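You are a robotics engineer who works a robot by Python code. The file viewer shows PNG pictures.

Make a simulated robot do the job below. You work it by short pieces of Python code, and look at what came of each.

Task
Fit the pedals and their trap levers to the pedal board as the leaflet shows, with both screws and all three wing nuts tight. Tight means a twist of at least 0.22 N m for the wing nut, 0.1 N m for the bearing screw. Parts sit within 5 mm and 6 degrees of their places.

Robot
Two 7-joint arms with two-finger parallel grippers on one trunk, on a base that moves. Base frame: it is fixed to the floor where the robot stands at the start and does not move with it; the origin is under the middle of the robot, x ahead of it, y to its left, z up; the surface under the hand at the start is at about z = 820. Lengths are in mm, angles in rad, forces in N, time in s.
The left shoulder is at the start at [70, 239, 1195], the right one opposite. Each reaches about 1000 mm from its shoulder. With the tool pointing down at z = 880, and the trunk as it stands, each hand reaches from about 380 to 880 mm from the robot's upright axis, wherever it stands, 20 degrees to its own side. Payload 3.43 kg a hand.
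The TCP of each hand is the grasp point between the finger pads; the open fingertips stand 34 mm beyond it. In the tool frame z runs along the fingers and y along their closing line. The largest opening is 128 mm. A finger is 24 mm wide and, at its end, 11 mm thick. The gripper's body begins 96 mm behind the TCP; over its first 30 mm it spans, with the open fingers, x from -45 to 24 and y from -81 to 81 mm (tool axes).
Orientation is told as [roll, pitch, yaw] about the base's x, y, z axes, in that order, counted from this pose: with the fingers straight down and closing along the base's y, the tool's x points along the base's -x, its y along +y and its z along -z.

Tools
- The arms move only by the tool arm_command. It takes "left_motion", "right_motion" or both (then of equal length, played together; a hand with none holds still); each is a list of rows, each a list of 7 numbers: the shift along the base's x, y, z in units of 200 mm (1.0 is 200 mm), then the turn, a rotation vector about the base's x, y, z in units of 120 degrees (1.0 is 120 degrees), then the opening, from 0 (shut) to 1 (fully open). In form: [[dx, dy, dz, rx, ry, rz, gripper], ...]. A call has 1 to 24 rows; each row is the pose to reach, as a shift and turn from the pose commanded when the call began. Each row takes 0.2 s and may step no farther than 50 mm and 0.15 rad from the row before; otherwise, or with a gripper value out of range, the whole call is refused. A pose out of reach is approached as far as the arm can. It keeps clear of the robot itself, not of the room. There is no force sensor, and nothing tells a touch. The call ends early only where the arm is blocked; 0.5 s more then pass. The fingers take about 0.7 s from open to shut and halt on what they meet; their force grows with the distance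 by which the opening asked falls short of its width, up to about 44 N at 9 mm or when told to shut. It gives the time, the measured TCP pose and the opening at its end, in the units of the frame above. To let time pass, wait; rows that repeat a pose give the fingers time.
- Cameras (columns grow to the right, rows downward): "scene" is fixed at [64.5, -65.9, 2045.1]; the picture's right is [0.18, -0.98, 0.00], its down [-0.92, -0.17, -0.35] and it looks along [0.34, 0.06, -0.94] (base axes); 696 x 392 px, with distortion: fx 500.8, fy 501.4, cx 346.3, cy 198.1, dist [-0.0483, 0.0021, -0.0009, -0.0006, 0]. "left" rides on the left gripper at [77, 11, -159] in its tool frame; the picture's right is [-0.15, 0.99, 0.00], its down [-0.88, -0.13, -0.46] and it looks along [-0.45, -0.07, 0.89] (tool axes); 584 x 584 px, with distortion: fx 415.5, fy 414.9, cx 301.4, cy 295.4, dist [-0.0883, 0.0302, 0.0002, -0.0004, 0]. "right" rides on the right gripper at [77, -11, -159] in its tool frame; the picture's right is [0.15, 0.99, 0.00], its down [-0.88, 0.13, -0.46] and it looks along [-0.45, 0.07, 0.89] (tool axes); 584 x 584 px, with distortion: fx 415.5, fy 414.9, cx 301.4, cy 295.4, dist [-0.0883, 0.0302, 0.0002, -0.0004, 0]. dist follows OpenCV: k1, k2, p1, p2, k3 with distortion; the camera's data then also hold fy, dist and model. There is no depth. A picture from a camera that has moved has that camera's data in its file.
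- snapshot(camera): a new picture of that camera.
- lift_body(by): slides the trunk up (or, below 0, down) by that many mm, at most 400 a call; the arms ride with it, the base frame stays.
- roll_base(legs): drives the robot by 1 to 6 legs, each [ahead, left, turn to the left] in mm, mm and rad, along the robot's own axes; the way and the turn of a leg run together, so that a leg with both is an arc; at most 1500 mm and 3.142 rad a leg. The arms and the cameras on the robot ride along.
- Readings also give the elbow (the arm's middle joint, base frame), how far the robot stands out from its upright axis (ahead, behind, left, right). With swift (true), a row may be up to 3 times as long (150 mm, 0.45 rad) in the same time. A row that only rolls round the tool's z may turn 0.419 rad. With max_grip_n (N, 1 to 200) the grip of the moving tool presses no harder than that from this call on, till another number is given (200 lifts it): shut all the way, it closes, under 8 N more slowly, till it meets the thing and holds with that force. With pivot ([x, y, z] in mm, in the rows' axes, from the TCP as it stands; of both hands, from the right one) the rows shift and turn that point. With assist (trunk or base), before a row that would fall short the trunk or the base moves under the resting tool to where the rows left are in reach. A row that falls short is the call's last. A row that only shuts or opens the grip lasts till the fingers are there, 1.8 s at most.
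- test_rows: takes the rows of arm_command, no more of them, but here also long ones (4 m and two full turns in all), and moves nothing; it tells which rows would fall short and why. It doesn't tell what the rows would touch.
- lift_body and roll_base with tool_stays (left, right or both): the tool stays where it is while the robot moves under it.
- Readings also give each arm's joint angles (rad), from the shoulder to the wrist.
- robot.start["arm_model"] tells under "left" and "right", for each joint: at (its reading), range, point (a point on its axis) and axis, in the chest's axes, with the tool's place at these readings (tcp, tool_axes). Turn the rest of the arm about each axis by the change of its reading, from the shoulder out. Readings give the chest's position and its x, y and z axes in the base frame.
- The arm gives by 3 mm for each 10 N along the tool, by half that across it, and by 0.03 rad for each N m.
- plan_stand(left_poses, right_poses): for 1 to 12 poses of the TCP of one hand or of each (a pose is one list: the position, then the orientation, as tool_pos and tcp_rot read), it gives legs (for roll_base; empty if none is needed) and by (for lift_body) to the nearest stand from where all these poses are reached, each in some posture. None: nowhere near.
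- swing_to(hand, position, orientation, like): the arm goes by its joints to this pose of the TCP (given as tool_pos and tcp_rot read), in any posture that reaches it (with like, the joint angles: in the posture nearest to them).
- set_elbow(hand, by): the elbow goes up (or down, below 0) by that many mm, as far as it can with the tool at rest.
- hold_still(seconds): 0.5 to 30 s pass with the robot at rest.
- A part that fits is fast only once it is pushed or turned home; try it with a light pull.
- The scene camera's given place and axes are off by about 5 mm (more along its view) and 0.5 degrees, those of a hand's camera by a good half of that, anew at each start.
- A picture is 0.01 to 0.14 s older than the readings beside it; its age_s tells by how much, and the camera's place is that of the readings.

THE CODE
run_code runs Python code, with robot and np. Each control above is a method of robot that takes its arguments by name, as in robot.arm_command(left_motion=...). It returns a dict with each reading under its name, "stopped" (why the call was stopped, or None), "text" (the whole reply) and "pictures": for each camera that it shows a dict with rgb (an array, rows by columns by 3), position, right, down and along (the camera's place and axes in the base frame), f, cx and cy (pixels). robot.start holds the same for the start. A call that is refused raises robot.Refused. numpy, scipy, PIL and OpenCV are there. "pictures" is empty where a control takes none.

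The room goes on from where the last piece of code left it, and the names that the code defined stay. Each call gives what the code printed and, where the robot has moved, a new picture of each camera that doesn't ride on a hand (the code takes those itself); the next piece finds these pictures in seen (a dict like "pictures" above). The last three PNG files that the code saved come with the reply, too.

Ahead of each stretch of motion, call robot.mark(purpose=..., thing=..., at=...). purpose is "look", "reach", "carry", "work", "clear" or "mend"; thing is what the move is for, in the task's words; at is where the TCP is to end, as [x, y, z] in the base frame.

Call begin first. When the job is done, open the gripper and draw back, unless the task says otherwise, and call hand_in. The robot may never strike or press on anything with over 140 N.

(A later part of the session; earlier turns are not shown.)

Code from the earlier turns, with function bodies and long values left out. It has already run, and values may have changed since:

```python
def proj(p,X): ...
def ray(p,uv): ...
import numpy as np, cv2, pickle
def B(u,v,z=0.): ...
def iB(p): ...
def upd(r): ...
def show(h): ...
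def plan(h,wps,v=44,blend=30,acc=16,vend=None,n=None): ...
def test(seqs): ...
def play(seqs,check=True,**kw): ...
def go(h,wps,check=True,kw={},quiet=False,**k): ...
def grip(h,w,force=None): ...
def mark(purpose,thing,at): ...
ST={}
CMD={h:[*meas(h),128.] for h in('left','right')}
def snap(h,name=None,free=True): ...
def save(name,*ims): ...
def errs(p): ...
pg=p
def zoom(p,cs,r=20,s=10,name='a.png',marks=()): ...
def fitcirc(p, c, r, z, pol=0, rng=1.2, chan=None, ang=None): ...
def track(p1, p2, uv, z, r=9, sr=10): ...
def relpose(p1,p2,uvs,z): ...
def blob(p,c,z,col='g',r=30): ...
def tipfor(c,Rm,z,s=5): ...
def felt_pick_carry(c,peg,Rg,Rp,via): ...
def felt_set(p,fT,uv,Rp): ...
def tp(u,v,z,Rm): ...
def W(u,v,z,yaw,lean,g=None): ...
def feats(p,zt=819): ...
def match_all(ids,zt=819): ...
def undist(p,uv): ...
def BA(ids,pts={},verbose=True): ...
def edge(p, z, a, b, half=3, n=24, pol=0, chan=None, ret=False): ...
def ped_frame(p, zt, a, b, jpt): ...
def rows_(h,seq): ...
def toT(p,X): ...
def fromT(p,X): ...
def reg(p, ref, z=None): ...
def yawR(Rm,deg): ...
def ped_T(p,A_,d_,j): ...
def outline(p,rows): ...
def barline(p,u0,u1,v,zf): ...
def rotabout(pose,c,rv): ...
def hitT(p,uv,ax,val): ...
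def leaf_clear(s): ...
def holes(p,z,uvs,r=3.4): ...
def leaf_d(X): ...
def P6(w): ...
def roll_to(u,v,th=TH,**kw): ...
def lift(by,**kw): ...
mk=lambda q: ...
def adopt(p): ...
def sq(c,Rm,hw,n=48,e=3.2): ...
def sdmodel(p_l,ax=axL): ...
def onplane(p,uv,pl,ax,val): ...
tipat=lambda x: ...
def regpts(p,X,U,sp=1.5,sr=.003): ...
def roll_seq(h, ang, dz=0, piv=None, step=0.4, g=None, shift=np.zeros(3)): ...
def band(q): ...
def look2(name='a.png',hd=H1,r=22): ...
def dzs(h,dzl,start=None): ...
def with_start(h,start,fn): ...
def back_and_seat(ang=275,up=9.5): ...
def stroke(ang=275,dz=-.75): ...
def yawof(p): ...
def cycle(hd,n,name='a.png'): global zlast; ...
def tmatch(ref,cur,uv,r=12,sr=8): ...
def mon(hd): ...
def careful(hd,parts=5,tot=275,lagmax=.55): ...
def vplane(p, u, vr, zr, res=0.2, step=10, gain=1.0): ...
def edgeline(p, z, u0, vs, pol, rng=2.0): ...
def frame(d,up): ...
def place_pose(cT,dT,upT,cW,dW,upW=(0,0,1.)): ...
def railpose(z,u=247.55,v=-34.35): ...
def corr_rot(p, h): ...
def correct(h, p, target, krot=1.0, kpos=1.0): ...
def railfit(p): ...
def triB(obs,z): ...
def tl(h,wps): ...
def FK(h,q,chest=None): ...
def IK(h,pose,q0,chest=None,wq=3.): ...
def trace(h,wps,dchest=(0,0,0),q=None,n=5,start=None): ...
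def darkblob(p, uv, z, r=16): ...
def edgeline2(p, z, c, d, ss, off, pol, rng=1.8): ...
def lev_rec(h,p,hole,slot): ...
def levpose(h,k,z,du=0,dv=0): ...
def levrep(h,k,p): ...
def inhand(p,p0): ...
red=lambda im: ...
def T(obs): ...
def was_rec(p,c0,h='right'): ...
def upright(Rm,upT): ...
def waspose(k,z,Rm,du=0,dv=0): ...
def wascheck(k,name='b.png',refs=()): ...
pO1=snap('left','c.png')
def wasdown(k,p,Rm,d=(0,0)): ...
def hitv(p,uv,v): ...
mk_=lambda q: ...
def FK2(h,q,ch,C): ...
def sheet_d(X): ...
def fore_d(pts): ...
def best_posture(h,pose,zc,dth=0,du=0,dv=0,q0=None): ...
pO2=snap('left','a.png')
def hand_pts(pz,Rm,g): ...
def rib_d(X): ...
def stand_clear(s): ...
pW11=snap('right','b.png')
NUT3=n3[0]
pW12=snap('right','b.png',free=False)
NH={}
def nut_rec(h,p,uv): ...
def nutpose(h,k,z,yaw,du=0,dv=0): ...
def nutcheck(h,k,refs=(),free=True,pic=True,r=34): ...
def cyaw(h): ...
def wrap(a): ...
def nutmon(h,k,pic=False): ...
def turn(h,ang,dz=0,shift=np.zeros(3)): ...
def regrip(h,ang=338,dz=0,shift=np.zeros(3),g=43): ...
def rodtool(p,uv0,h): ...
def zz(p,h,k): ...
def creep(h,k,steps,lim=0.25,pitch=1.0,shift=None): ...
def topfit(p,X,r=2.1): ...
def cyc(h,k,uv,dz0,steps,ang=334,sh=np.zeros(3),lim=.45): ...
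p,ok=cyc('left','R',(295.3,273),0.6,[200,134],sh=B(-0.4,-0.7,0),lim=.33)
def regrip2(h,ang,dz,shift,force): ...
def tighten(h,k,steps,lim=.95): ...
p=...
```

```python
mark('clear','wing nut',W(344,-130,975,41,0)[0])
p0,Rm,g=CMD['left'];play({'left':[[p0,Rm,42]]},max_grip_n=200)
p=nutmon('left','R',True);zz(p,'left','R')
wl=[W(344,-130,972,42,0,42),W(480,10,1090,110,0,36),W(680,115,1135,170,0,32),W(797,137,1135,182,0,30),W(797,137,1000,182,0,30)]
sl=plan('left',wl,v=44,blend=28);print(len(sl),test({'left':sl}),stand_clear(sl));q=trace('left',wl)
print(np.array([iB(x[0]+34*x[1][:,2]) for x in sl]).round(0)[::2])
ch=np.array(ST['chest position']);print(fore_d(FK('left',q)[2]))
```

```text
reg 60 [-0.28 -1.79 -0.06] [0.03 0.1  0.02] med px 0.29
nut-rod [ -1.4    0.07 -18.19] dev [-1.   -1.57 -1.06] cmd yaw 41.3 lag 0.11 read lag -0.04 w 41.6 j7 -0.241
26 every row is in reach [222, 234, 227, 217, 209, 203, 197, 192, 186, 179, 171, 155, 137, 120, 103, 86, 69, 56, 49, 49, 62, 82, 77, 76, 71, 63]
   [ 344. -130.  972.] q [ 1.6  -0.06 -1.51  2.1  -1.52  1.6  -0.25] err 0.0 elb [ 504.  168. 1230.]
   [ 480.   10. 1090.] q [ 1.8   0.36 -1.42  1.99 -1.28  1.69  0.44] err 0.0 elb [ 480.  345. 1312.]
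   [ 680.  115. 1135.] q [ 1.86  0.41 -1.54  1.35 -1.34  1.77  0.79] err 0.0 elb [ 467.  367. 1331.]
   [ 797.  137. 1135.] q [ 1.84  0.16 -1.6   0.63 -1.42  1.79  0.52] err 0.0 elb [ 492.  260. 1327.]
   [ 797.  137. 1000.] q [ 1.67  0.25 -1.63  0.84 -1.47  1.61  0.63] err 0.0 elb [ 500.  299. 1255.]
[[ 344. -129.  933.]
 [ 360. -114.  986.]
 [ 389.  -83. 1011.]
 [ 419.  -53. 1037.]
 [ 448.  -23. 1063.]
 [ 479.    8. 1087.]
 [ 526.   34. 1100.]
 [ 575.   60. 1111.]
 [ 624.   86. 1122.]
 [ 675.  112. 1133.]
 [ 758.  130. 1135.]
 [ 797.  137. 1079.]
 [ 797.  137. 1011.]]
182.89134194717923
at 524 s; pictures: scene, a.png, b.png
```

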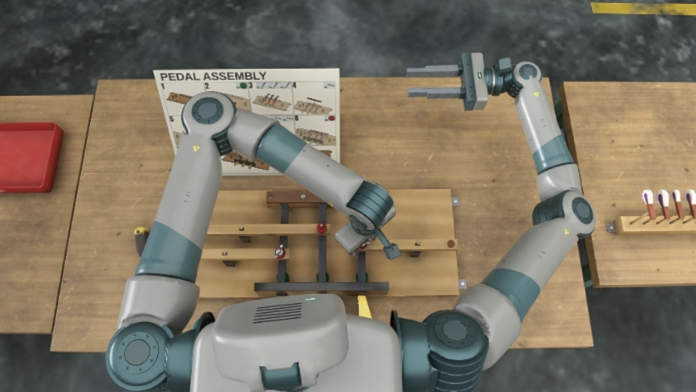

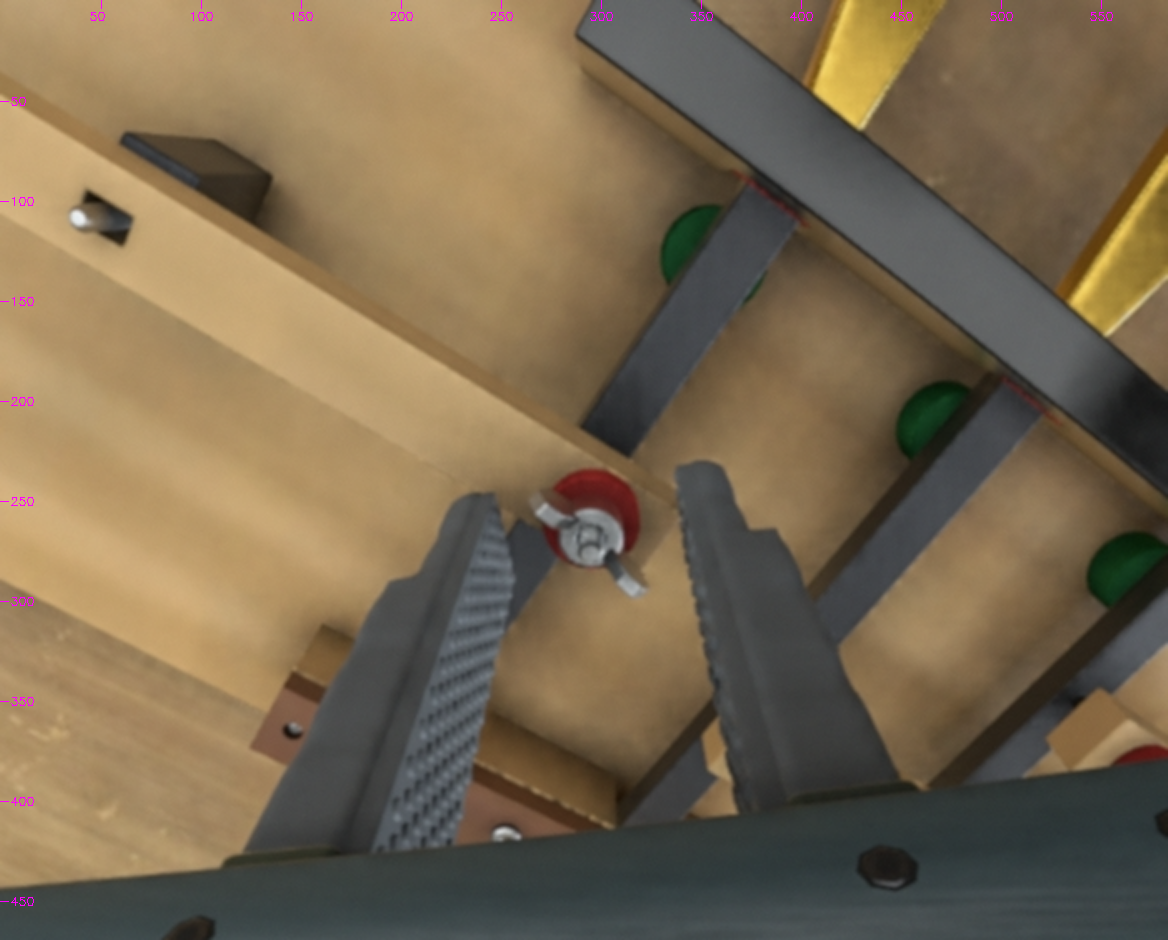

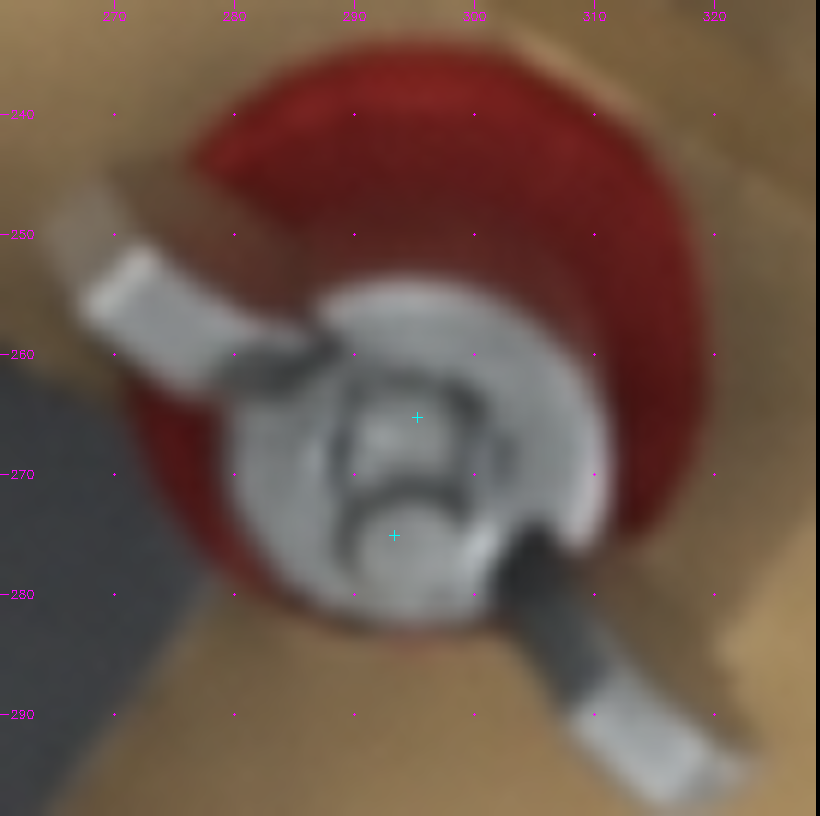

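```python
wl=[W(344,-130,972,42,0,42),W(480,10,1090,110,0,36),W(680,115,1135,170,0,32),W(797,137,1135,182,0,30),W(797,137,1050,182,0,30)]
sl=plan('left',wl,v=46,blend=28);print(len(sl),min(stand_clear(sl)))
mark('reach','wing nut',W(790.8,136.7,823,185,0)[0])
play({'left':sl});show('left')
r=robot.set_elbow(hand='left',by=130);upd(r);print(r['stopped']);show('left')
q=trace('left',[W(797,137,950,183,0),W(792,137,870,185,0),W(790.8,136.7,824,185,0)]);print(fore_d(FK('left',q)[2]))
pX2=snap('right','a.png');pQ1=snap('left','b.png')
```

```text
24 49
left tcp [ 757.7  283.2 1085.5] tipB [ 797.15  137.09 1051.5 ] err [ 0.23 -0.04  1.5 ] [0.25 0.18 0.12] w 29.9 q [ 1.74  0.24 -1.6   0.84 -1.46  1.68  0.64] elb [432.7, 390.5, 1284.8] t 528.9
None
left tcp [ 756.9  284.7 1085.1] tipB [ 796.68  138.54 1051.1 ] err [-0.57  1.46  1.1 ] [-0.01  0.06  0.  ] w 29.9 q [ 2.02  0.09 -2.52  0.83 -0.61  1.33  0.42] elb [423.0, 334.8, 1376.4] t 531.0
   [797. 137. 950.] q [ 1.9   0.09 -2.55  0.87 -0.65  1.17  0.47] err 0.0 elb [ 496.  248. 1326.]
   [792. 137. 870.] q [ 1.79  0.09 -2.55  0.88 -0.7   1.07  0.53] err 0.0 elb [ 505.  249. 1280.]
   [791. 137. 824.] q [ 1.71  0.08 -2.55  0.84 -0.72  1.03  0.52] err 0.0 elb [ 509.  244. 1247.]
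55.66432182771098
at 531 s; pictures: scene, a.png, b.png
```

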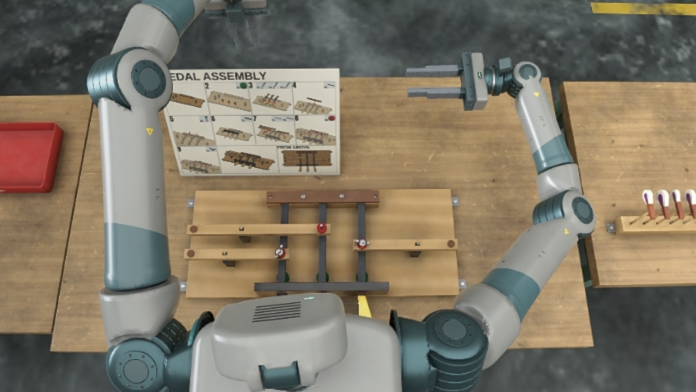

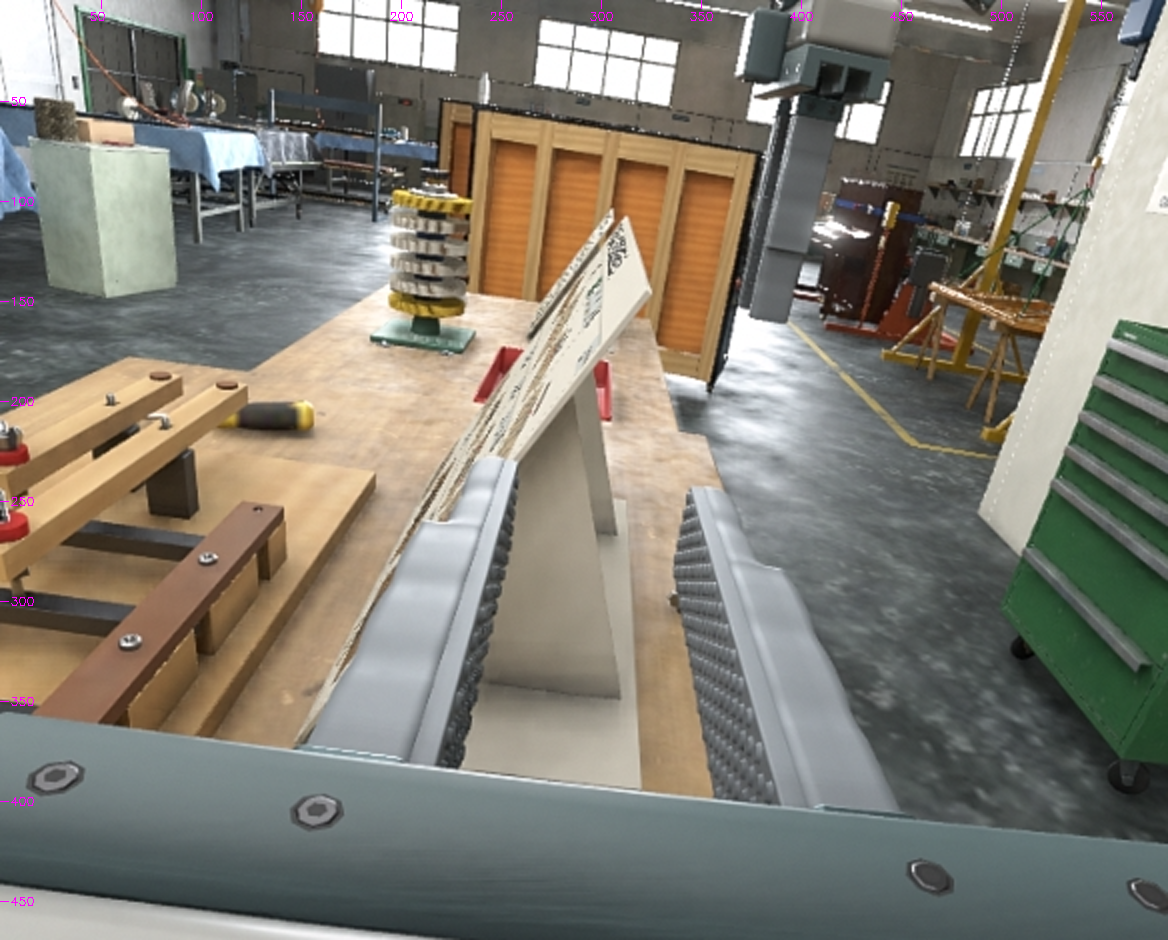

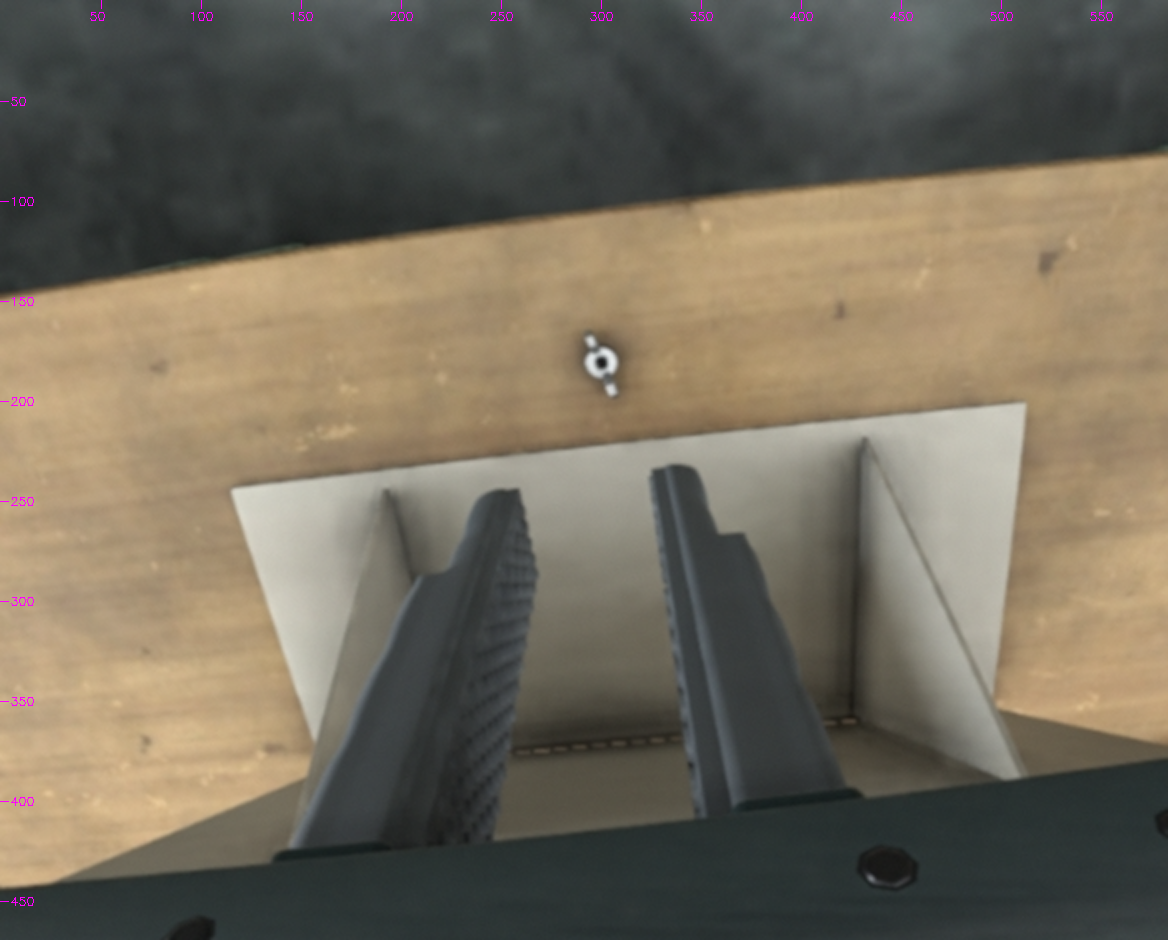

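```python
wl=[W(796,137,940,183,0,30),W(792,136.8,864,187,0,30)]
sl=plan('left',wl,v=34,blend=20);print(stand_clear(sl));play({'left':sl});show('left')
qn=np.array(ST['left_joint angles']);print('fore now',fore_d(FK('left',qn)[2]))
q=trace('left',[W(790.8,136.7,823.5,188,0)]);print('fore end',fore_d(FK('left',q)[2]))
pX3=snap('right','a.png');pQ2=snap('left','b.png');reg(pQ2,[pW11,pW12,pO1,pg,pO2]);errs(pQ2)
n3=fitcirc(pQ2,NUT3,3.3,826,pol=1,rng=1.6);print('nut3',iB(n3[0]),n3[1:],iB(fromT(pQ2,[0,0,34])))
```

```text
[76, 64, 43, 42, 39, 47, 43]
left tcp [754.6 281.7 896.2] tipB [793.73 136.   862.2 ] err [ 2.01 -0.41 -1.8 ] [-0.09  0.27  0.05] w 29.9 q [ 1.69  0.19 -2.2   0.89 -1.07  1.2   0.68] elb [443.6, 372.5, 1243.8] t 533.1
fore now 83.39805555632095
   [791. 137. 824.] q [ 1.62  0.17 -2.21  0.84 -1.08  1.15  0.68] err 0.0 elb [ 508.  275. 1216.]
fore end 48.06503027021107
reg 81 [ 1.68  0.01 -0.34] [-0.05 -0.03 -0.03] med px 0.31
read-cmd [ 1.9  -0.78 -1.8 ] cam-cmd [ 0.68 -1.66 -2.28] rot [-0.14  0.26  0.05]
nut3 [790.79 136.69 826.  ] (np.float64(3.127100374728985), 0.07419625829539403) [794.38 135.91 862.3 ]
at 533 s; pictures: scene, a.png, b.png
```

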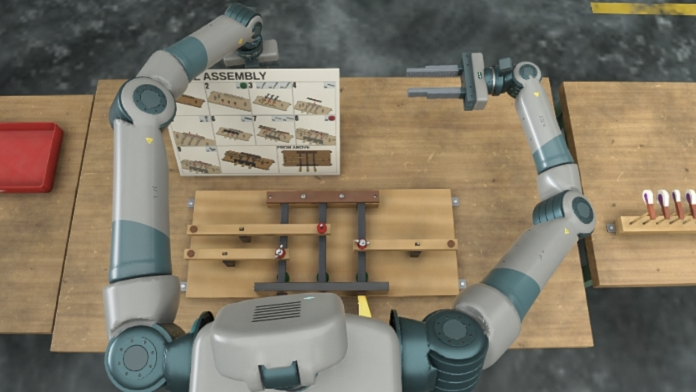

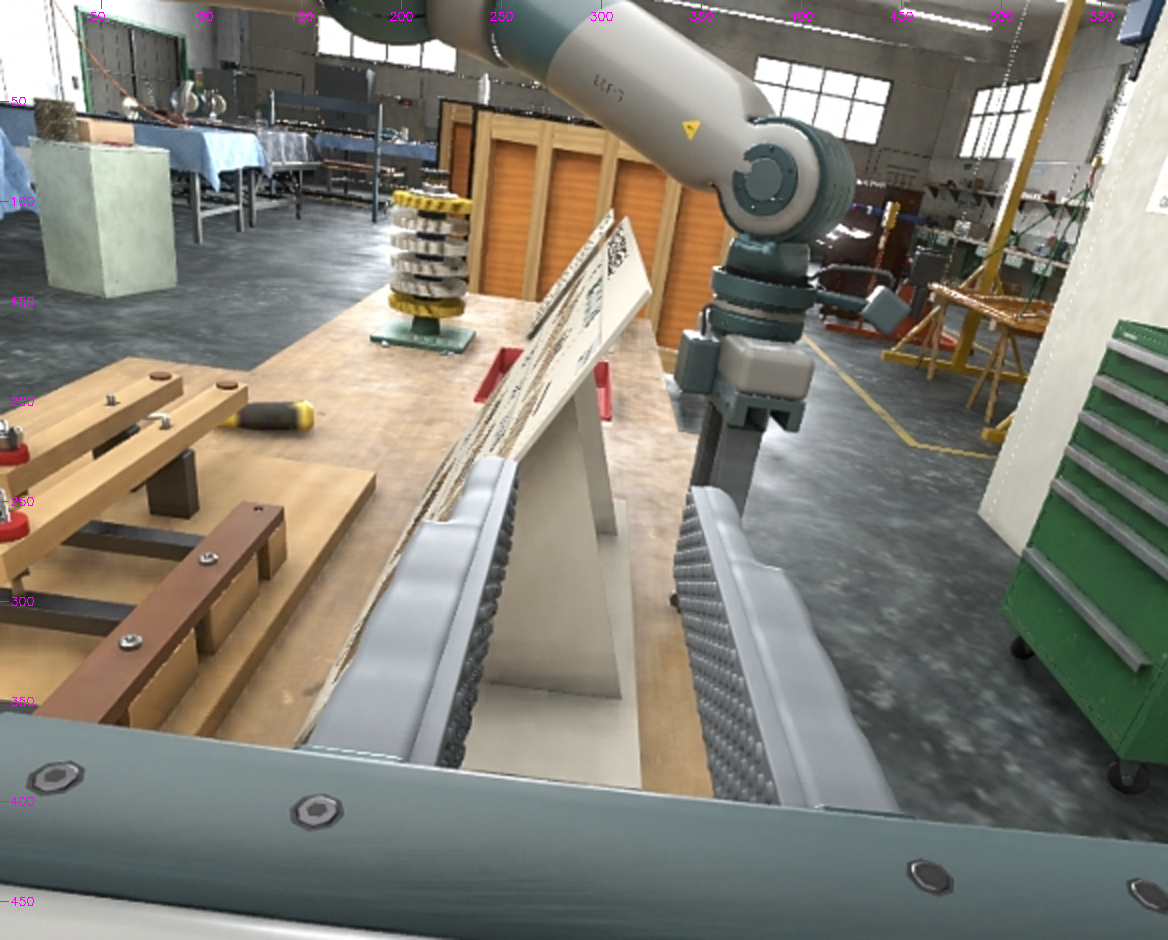

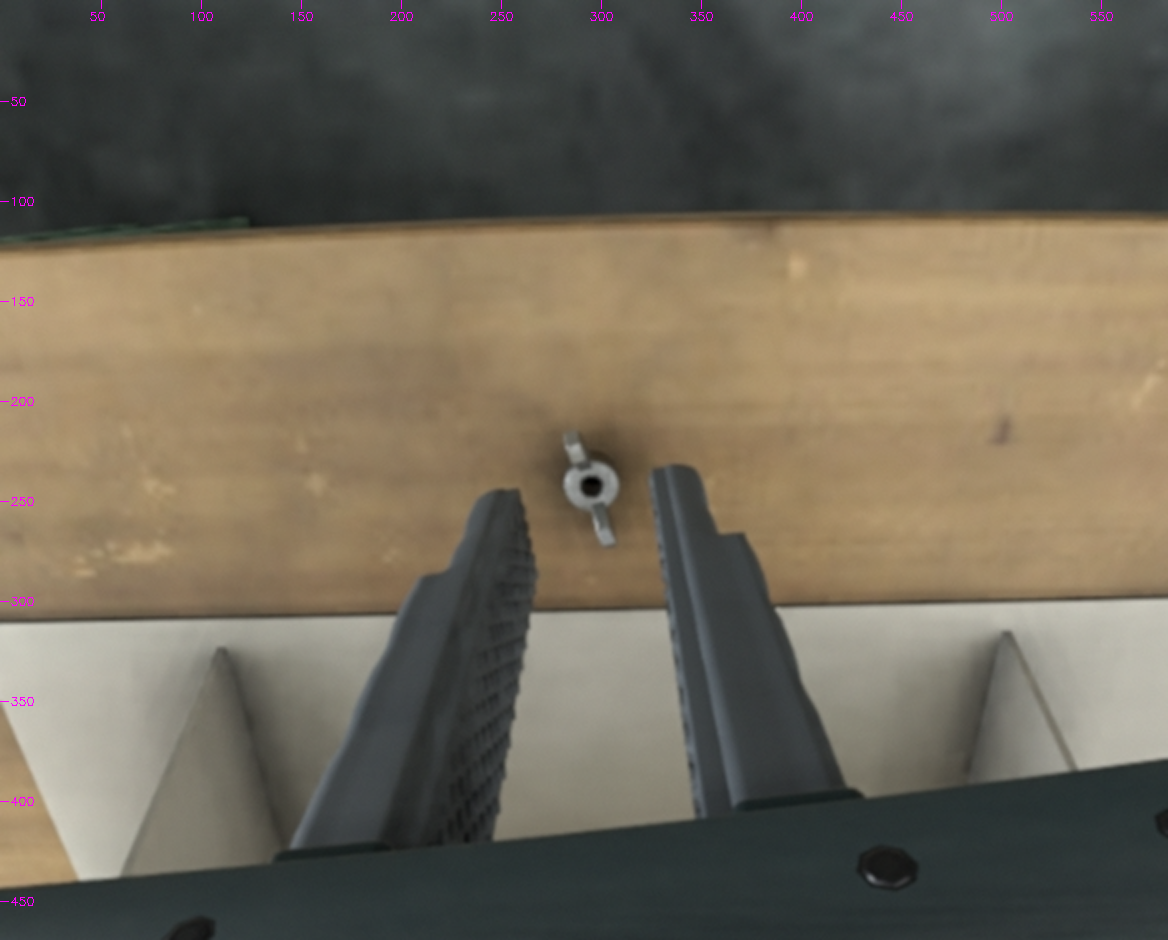

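```python
pts=FK('left',qn)[2];off=np.array(ST['left_tool_pos'])-FK('left',qn)[0];pts=pts+off
print(iB(pts[3:]).round(0))
zoom(pX3,[(330,95)],r=60,s=8,name='a.png',marks=[proj(pX3,B(707,v,1083))[0] for v in(-81,100,175,250,342)]+[proj(pX3,pts[5]+(pts[4]-pts[5])*t)[0] for t in(0,.25,.5,.75)])
ax=(pts[4]-pts[5])/np.linalg.norm(pts[4]-pts[5])
for uv in((300,63),(320,74.5),(340,88),(352,94.5)):
    d=ray(pX3,uv)[0];n=np.cross(d,ax);n/=np.linalg.norm(n);print(uv,'radius',round(abs((pts[5]-pX3['position'])@n),1))
```

```text
[[ 510.  283. 1241.]
 [ 614.  250. 1216.]
 [ 794.  136. 1132.]
 [ 794.  136. 1077.]]
(300, 63) radius 37.9
(320, 74.5) radius 35.1
(340, 88) radius 34.3
(352, 94.5) radius 32.2
at 533 s; pictures: a.png
```

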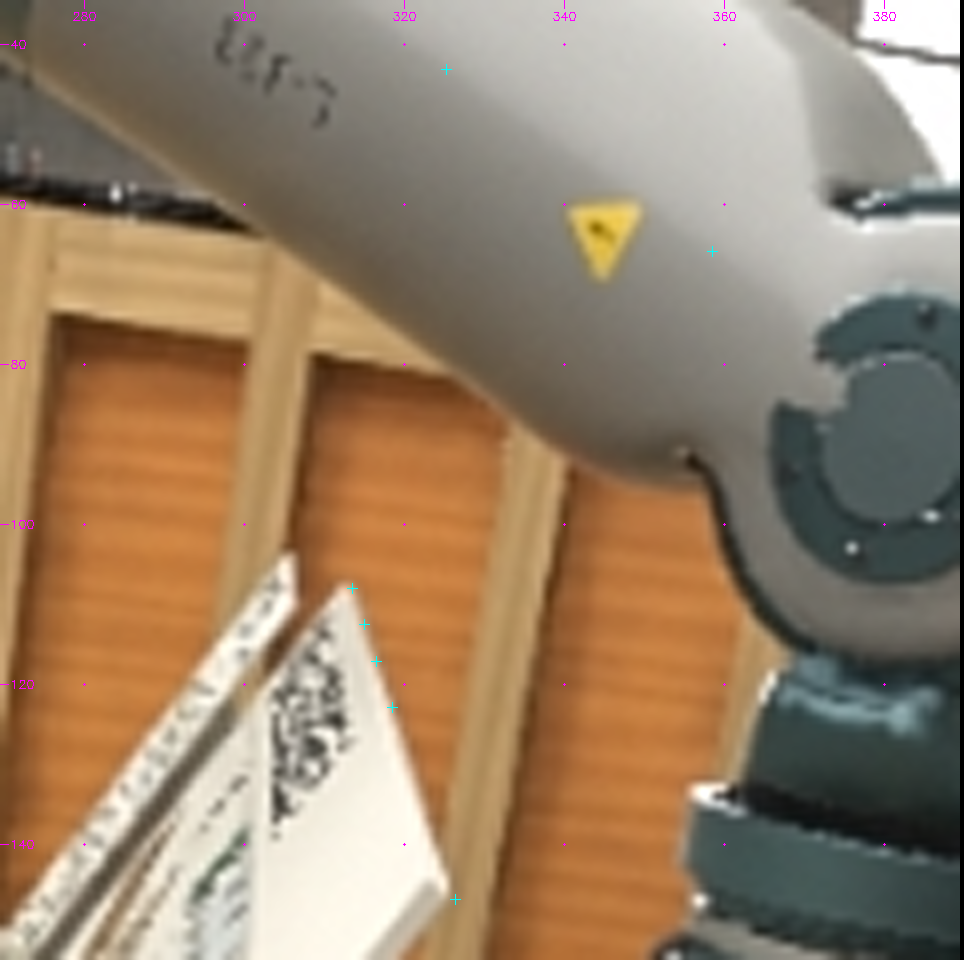

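```python
import inspect
q=np.array(ST['left_joint angles']);print(q, ST['left_elbow'], ST['chest position'])
print('fore_d now',fore_d(FK('left',q)[2]))
p=snap('left','a.png');reg(p,[pQ2]);errs(p)
print(iB(p['tp']),iB(CMD['left'][0]),iB(pQ2['tp']))
q1=trace('left',[W(790.8,136.7,823.5,188,0,26)])
print('fore_d',fore_d(FK('left',q1)[2]))
zoom(p,[proj(p,B(790.8,136.7,826))[0]],r=50,s=8,name='b.png',marks=[proj(p,B(790.8,136.7,826))[0]])
pr=snap('right','c.png')
```

```text
[ 1.69  0.19 -2.2   0.89 -1.07  1.2   0.68] [443.6, 372.5, 1243.8] [17.2, -8.7, 1214.7]
fore_d now 83.39805555632095
reg 54 [1.42 0.17 0.08] [-0.02 -0.01 -0.04] med px 0.09
read-cmd [ 1.04  0.04 -0.44] cam-cmd [-0.18 -0.85 -0.92] rot [-0.1   0.29  0.04]
[794.56 135.88 896.27] [793.14 135.72 896.19] [794.54 135.99 896.3 ]
   [791. 137. 824.] q [ 1.62  0.17 -2.21  0.84 -1.08  1.15  0.68] err 0.0 elb [ 508.  275. 1216.]
fore_d 48.06503027021107
at 533 s; pictures: a.png, b.png, c.png
```

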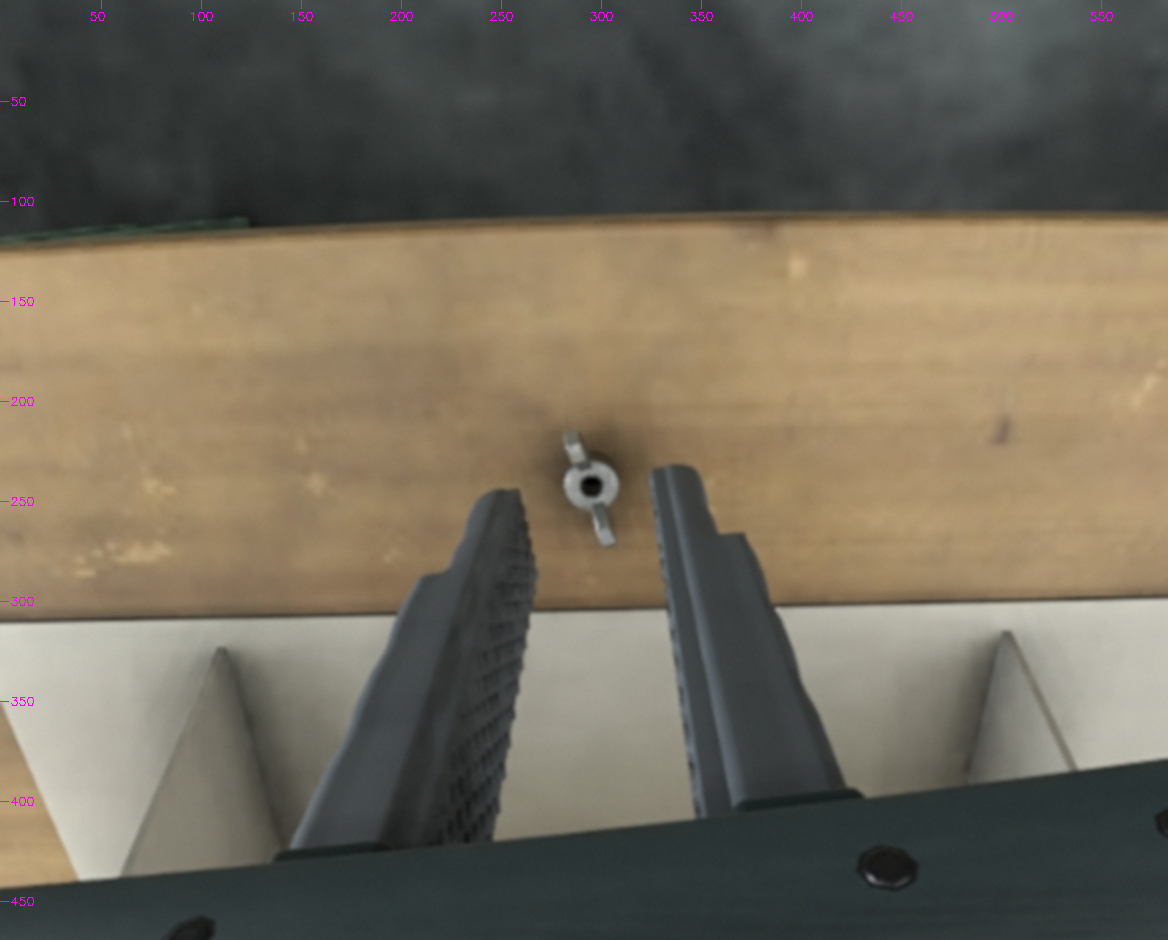

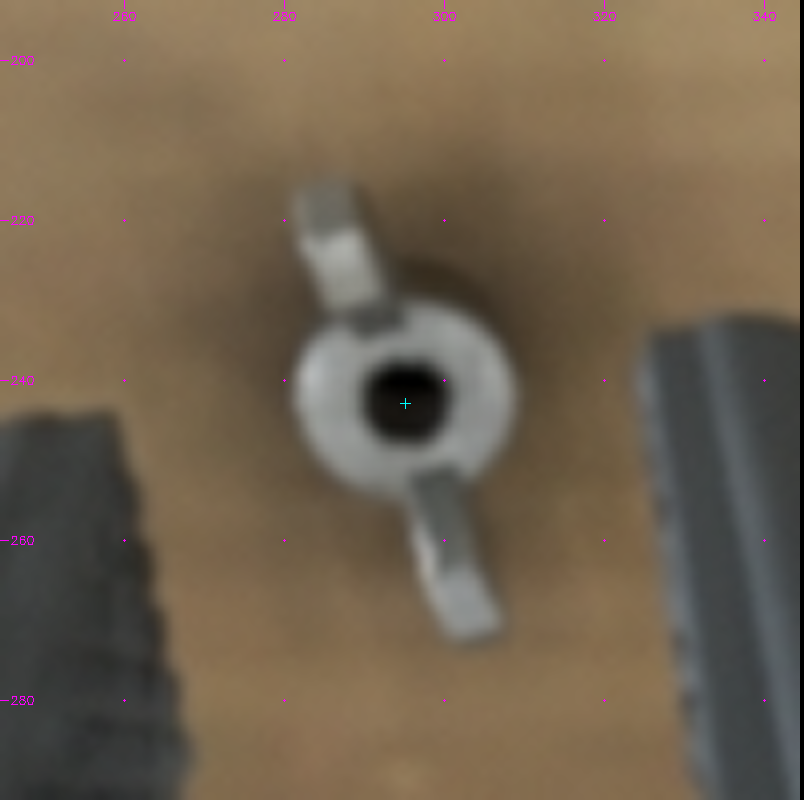

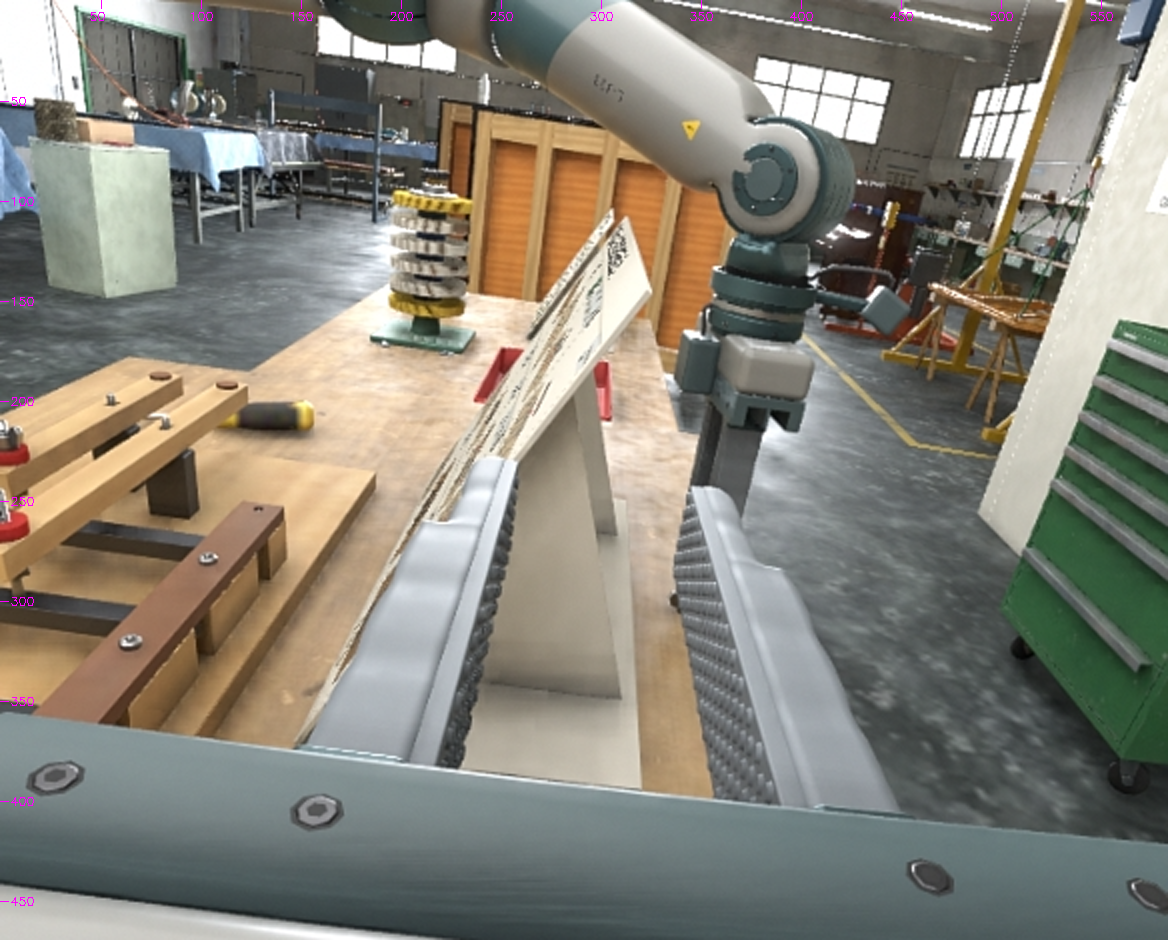

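```python
pQ3=p
mark('reach','wing nut',W(790.8,136.7,823.5,188,0)[0])
r=robot.set_elbow(hand='left',by=60);upd(r);print(r['text'][:300])
q=np.array(ST['left_joint angles']);print(q,ST['left_elbow'],'fore_d',fore_d(FK('left',q)[2]))
p=snap('left',None);reg(p,[pQ2,pQ3]);errs(p);print(iB(p['tp']),iB(CMD['left'][0]))
q1=trace('left',[W(790.8,136.7,823.5,188,0,26)])
print('fore_d',fore_d(FK('left',q1)[2]))
```

```text
time: 534.3
left_tool_pos: [754.6, 281.6, 896.4]
left_tcp_rot: [0.002, -0.005, -2.831]
left_grip_width: 29.9
left_joint angles: [1.778, 0.093, -2.541, 0.885, -0.703, 1.059, 0.565]
left_elbow: [447.4, 340.6, 1279.3]
left hand out of reach, approached as far as the arm can: row 1
right_tool_pos: [728.
[ 1.78  0.09 -2.54  0.89 -0.7   1.06  0.56] [447.4, 340.6, 1279.3] fore_d 89.25378180305216
reg 120 [1.27 0.23 0.3 ] [-0.01 -0.02 -0.06] med px 0.14
read-cmd [0.73 0.21 0.21] cam-cmd [-0.5  -0.53 -0.33] rot [-0.19  0.25  0.02]
[794.49 135.84 896.45] [793.22 135.61 896.15]
   [791. 137. 824.] q [ 1.7   0.08 -2.55  0.83 -0.72  1.03  0.57] err 0.0 elb [ 508.  243. 1246.]
fore_d 55.067131880614205
at 534 s; pictures: scene
```

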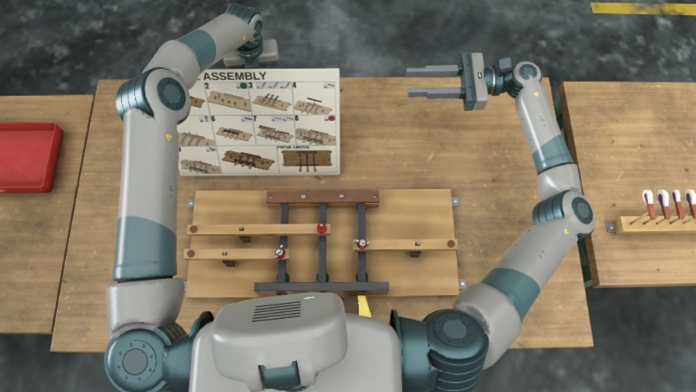

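```python
adopt(p)
go('left',[W(790.8,136.7,823.5,188,0,26)])
q=np.array(ST['left_joint angles']);print(q,ST['left_elbow'],'fore_d',fore_d(FK('left',q)[2]))
p=snap('left','a.png');reg(p,[pQ2,pQ3]);errs(p);print(iB(p['tp']),iB(CMD['left'][0]))
print('nut in tool',toT(p,B(790.8,136.7,816)))
pr=snap('right','c.png')
```

```text
left tcp [748.7 280.6 857.8] tipB [787.89 136.11 823.8 ] err [-2.73 -1.19  0.3 ] [0.11 0.04 0.02] w 25.9 q [ 1.71  0.12 -2.48  0.89 -0.81  1.03  0.63] elb [449.2, 348.8, 1250.8] t 535.8
[ 1.71  0.12 -2.48  0.89 -0.81  1.03  0.63] [449.2, 348.8, 1250.8] fore_d 54.19049085561533
reg 80 [0.78 0.63 0.41] [-0.01 -0.   -0.02] med px 0.28
read-cmd [-2.9  -0.66  0.3 ] cam-cmd [-2.71 -1.16 -0.12] rot [0.1  0.03 0.05]
[789.7  136.72 857.97] [788.93 136.09 857.56]
nut in tool [ 1.1   0.25 41.97]
at 536 s; pictures: scene, a.png, c.png
```

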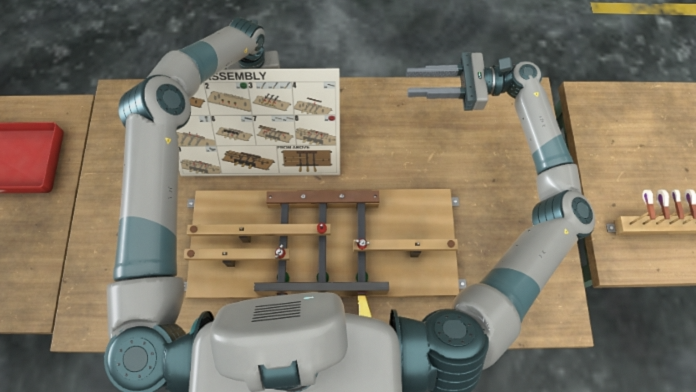

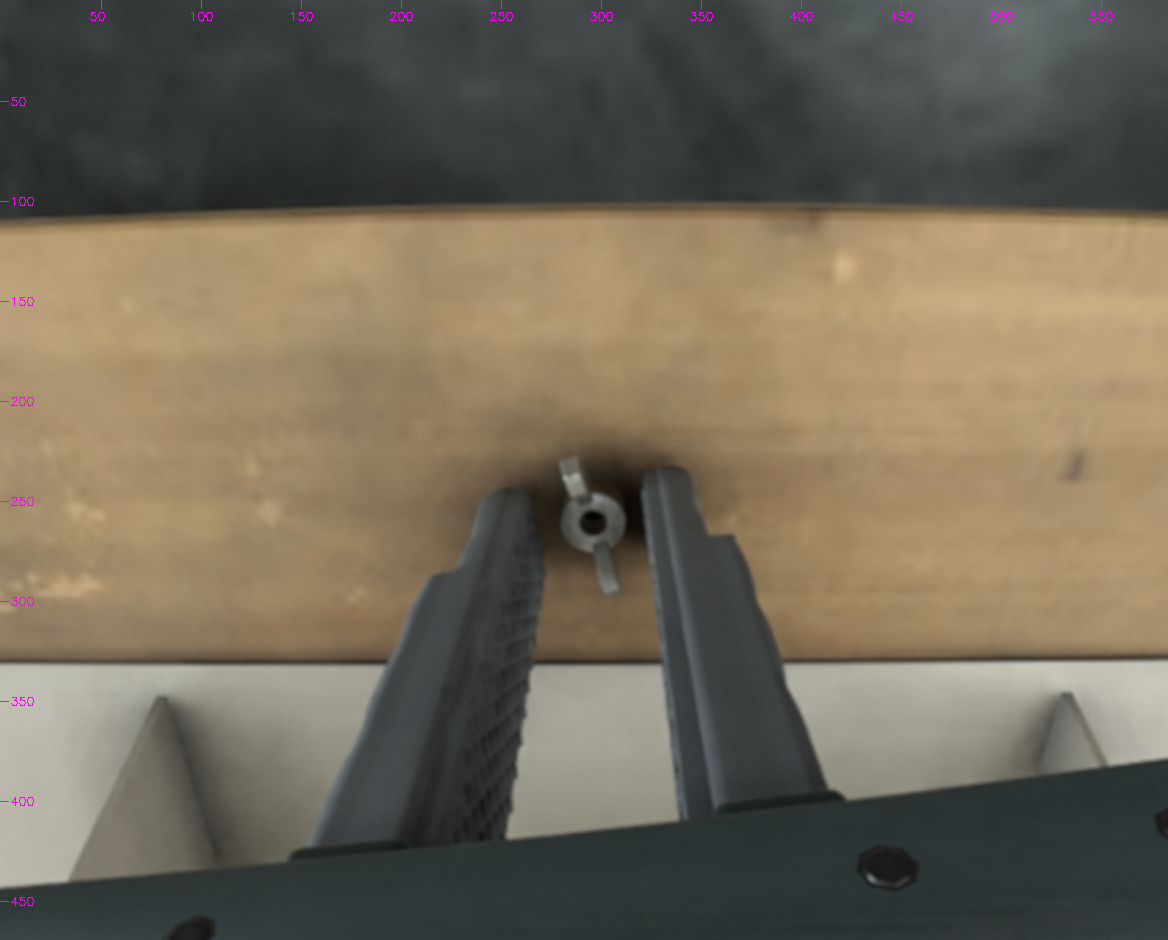

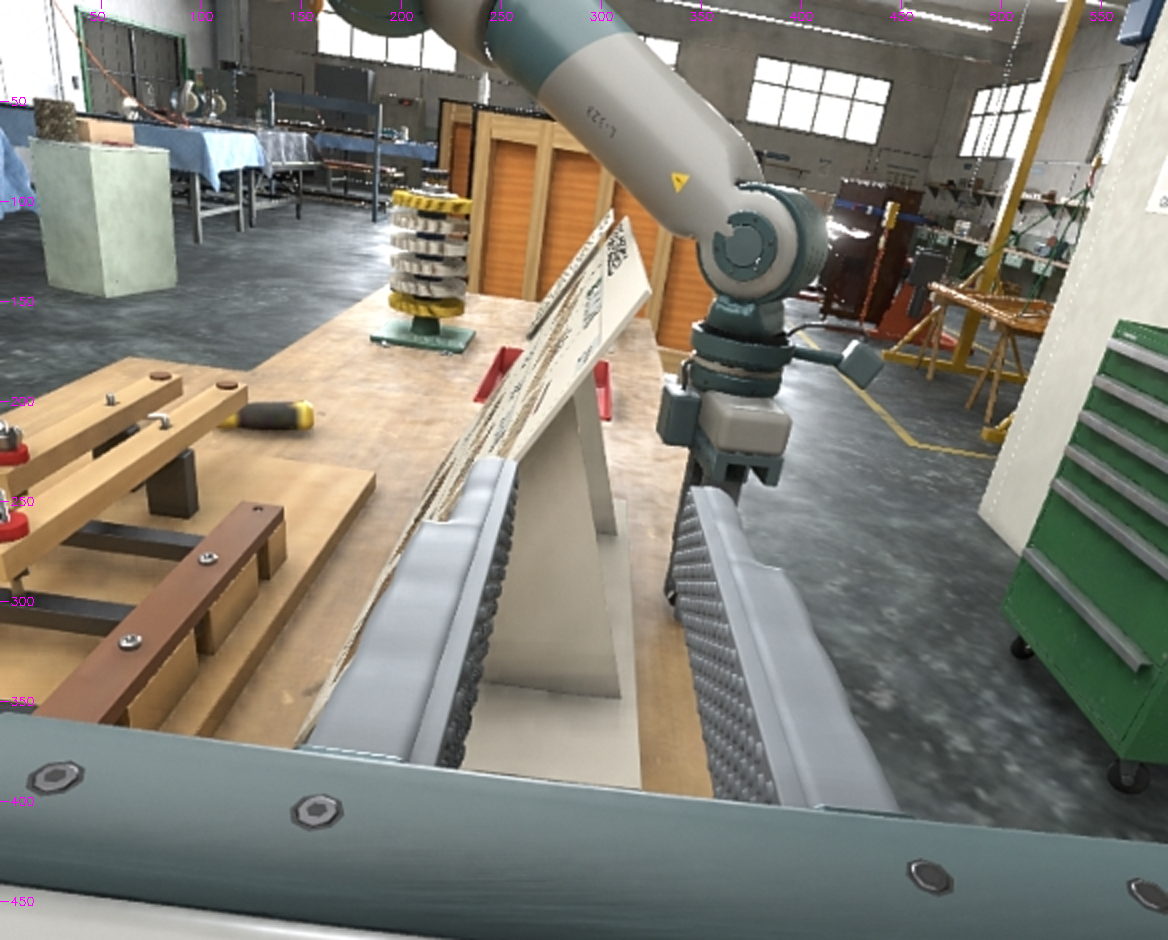

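```python
pQ4=p;print(NH['left']['c'],NH['left']['uv'],NH['left']['top'])
grip('left',0)
p=snap('left','a.png',free=False);reg(p,[pQ2,pQ3,pQ4]);errs(p);print(ST['left_grip_width'])
nut_rec('left',p,(295.5,260.5))
zoom(p,[NH['left']['uv']],r=45,s=9,name='b.png',marks=[NH['left']['uv']])
```

```text
[-0.2  -0.3  39.47] [295.32 265.28] [ 0.03 -0.21 29.47]
left tcp [748.3 280.5 857.6] tipB [787.41 136.08 823.6 ] err [-1.4  -0.34  0.04] [0.07 0.15 0.02] w 13.5 q [ 1.71  0.12 -2.48  0.89 -0.81  1.03  0.63] elb [449.2, 348.8, 1250.8] t 536.4
reg 146 [1.69 0.8  0.36] [ 0.06 -0.01 -0.03] med px 0.2
read-cmd [-1.44 -0.07  0.04] cam-cmd [-1.2  -0.58 -0.37] rot [0.19 0.12 0.04]
13.5
nut [790.27 137.25 826.  ] [3.2  0.09] [790.36 137.19 826.  ] [7.34 0.11]
[ 1.13 -0.39 41.76] [294.58 261.39]
at 536 s; pictures: scene, a.png, b.png
```

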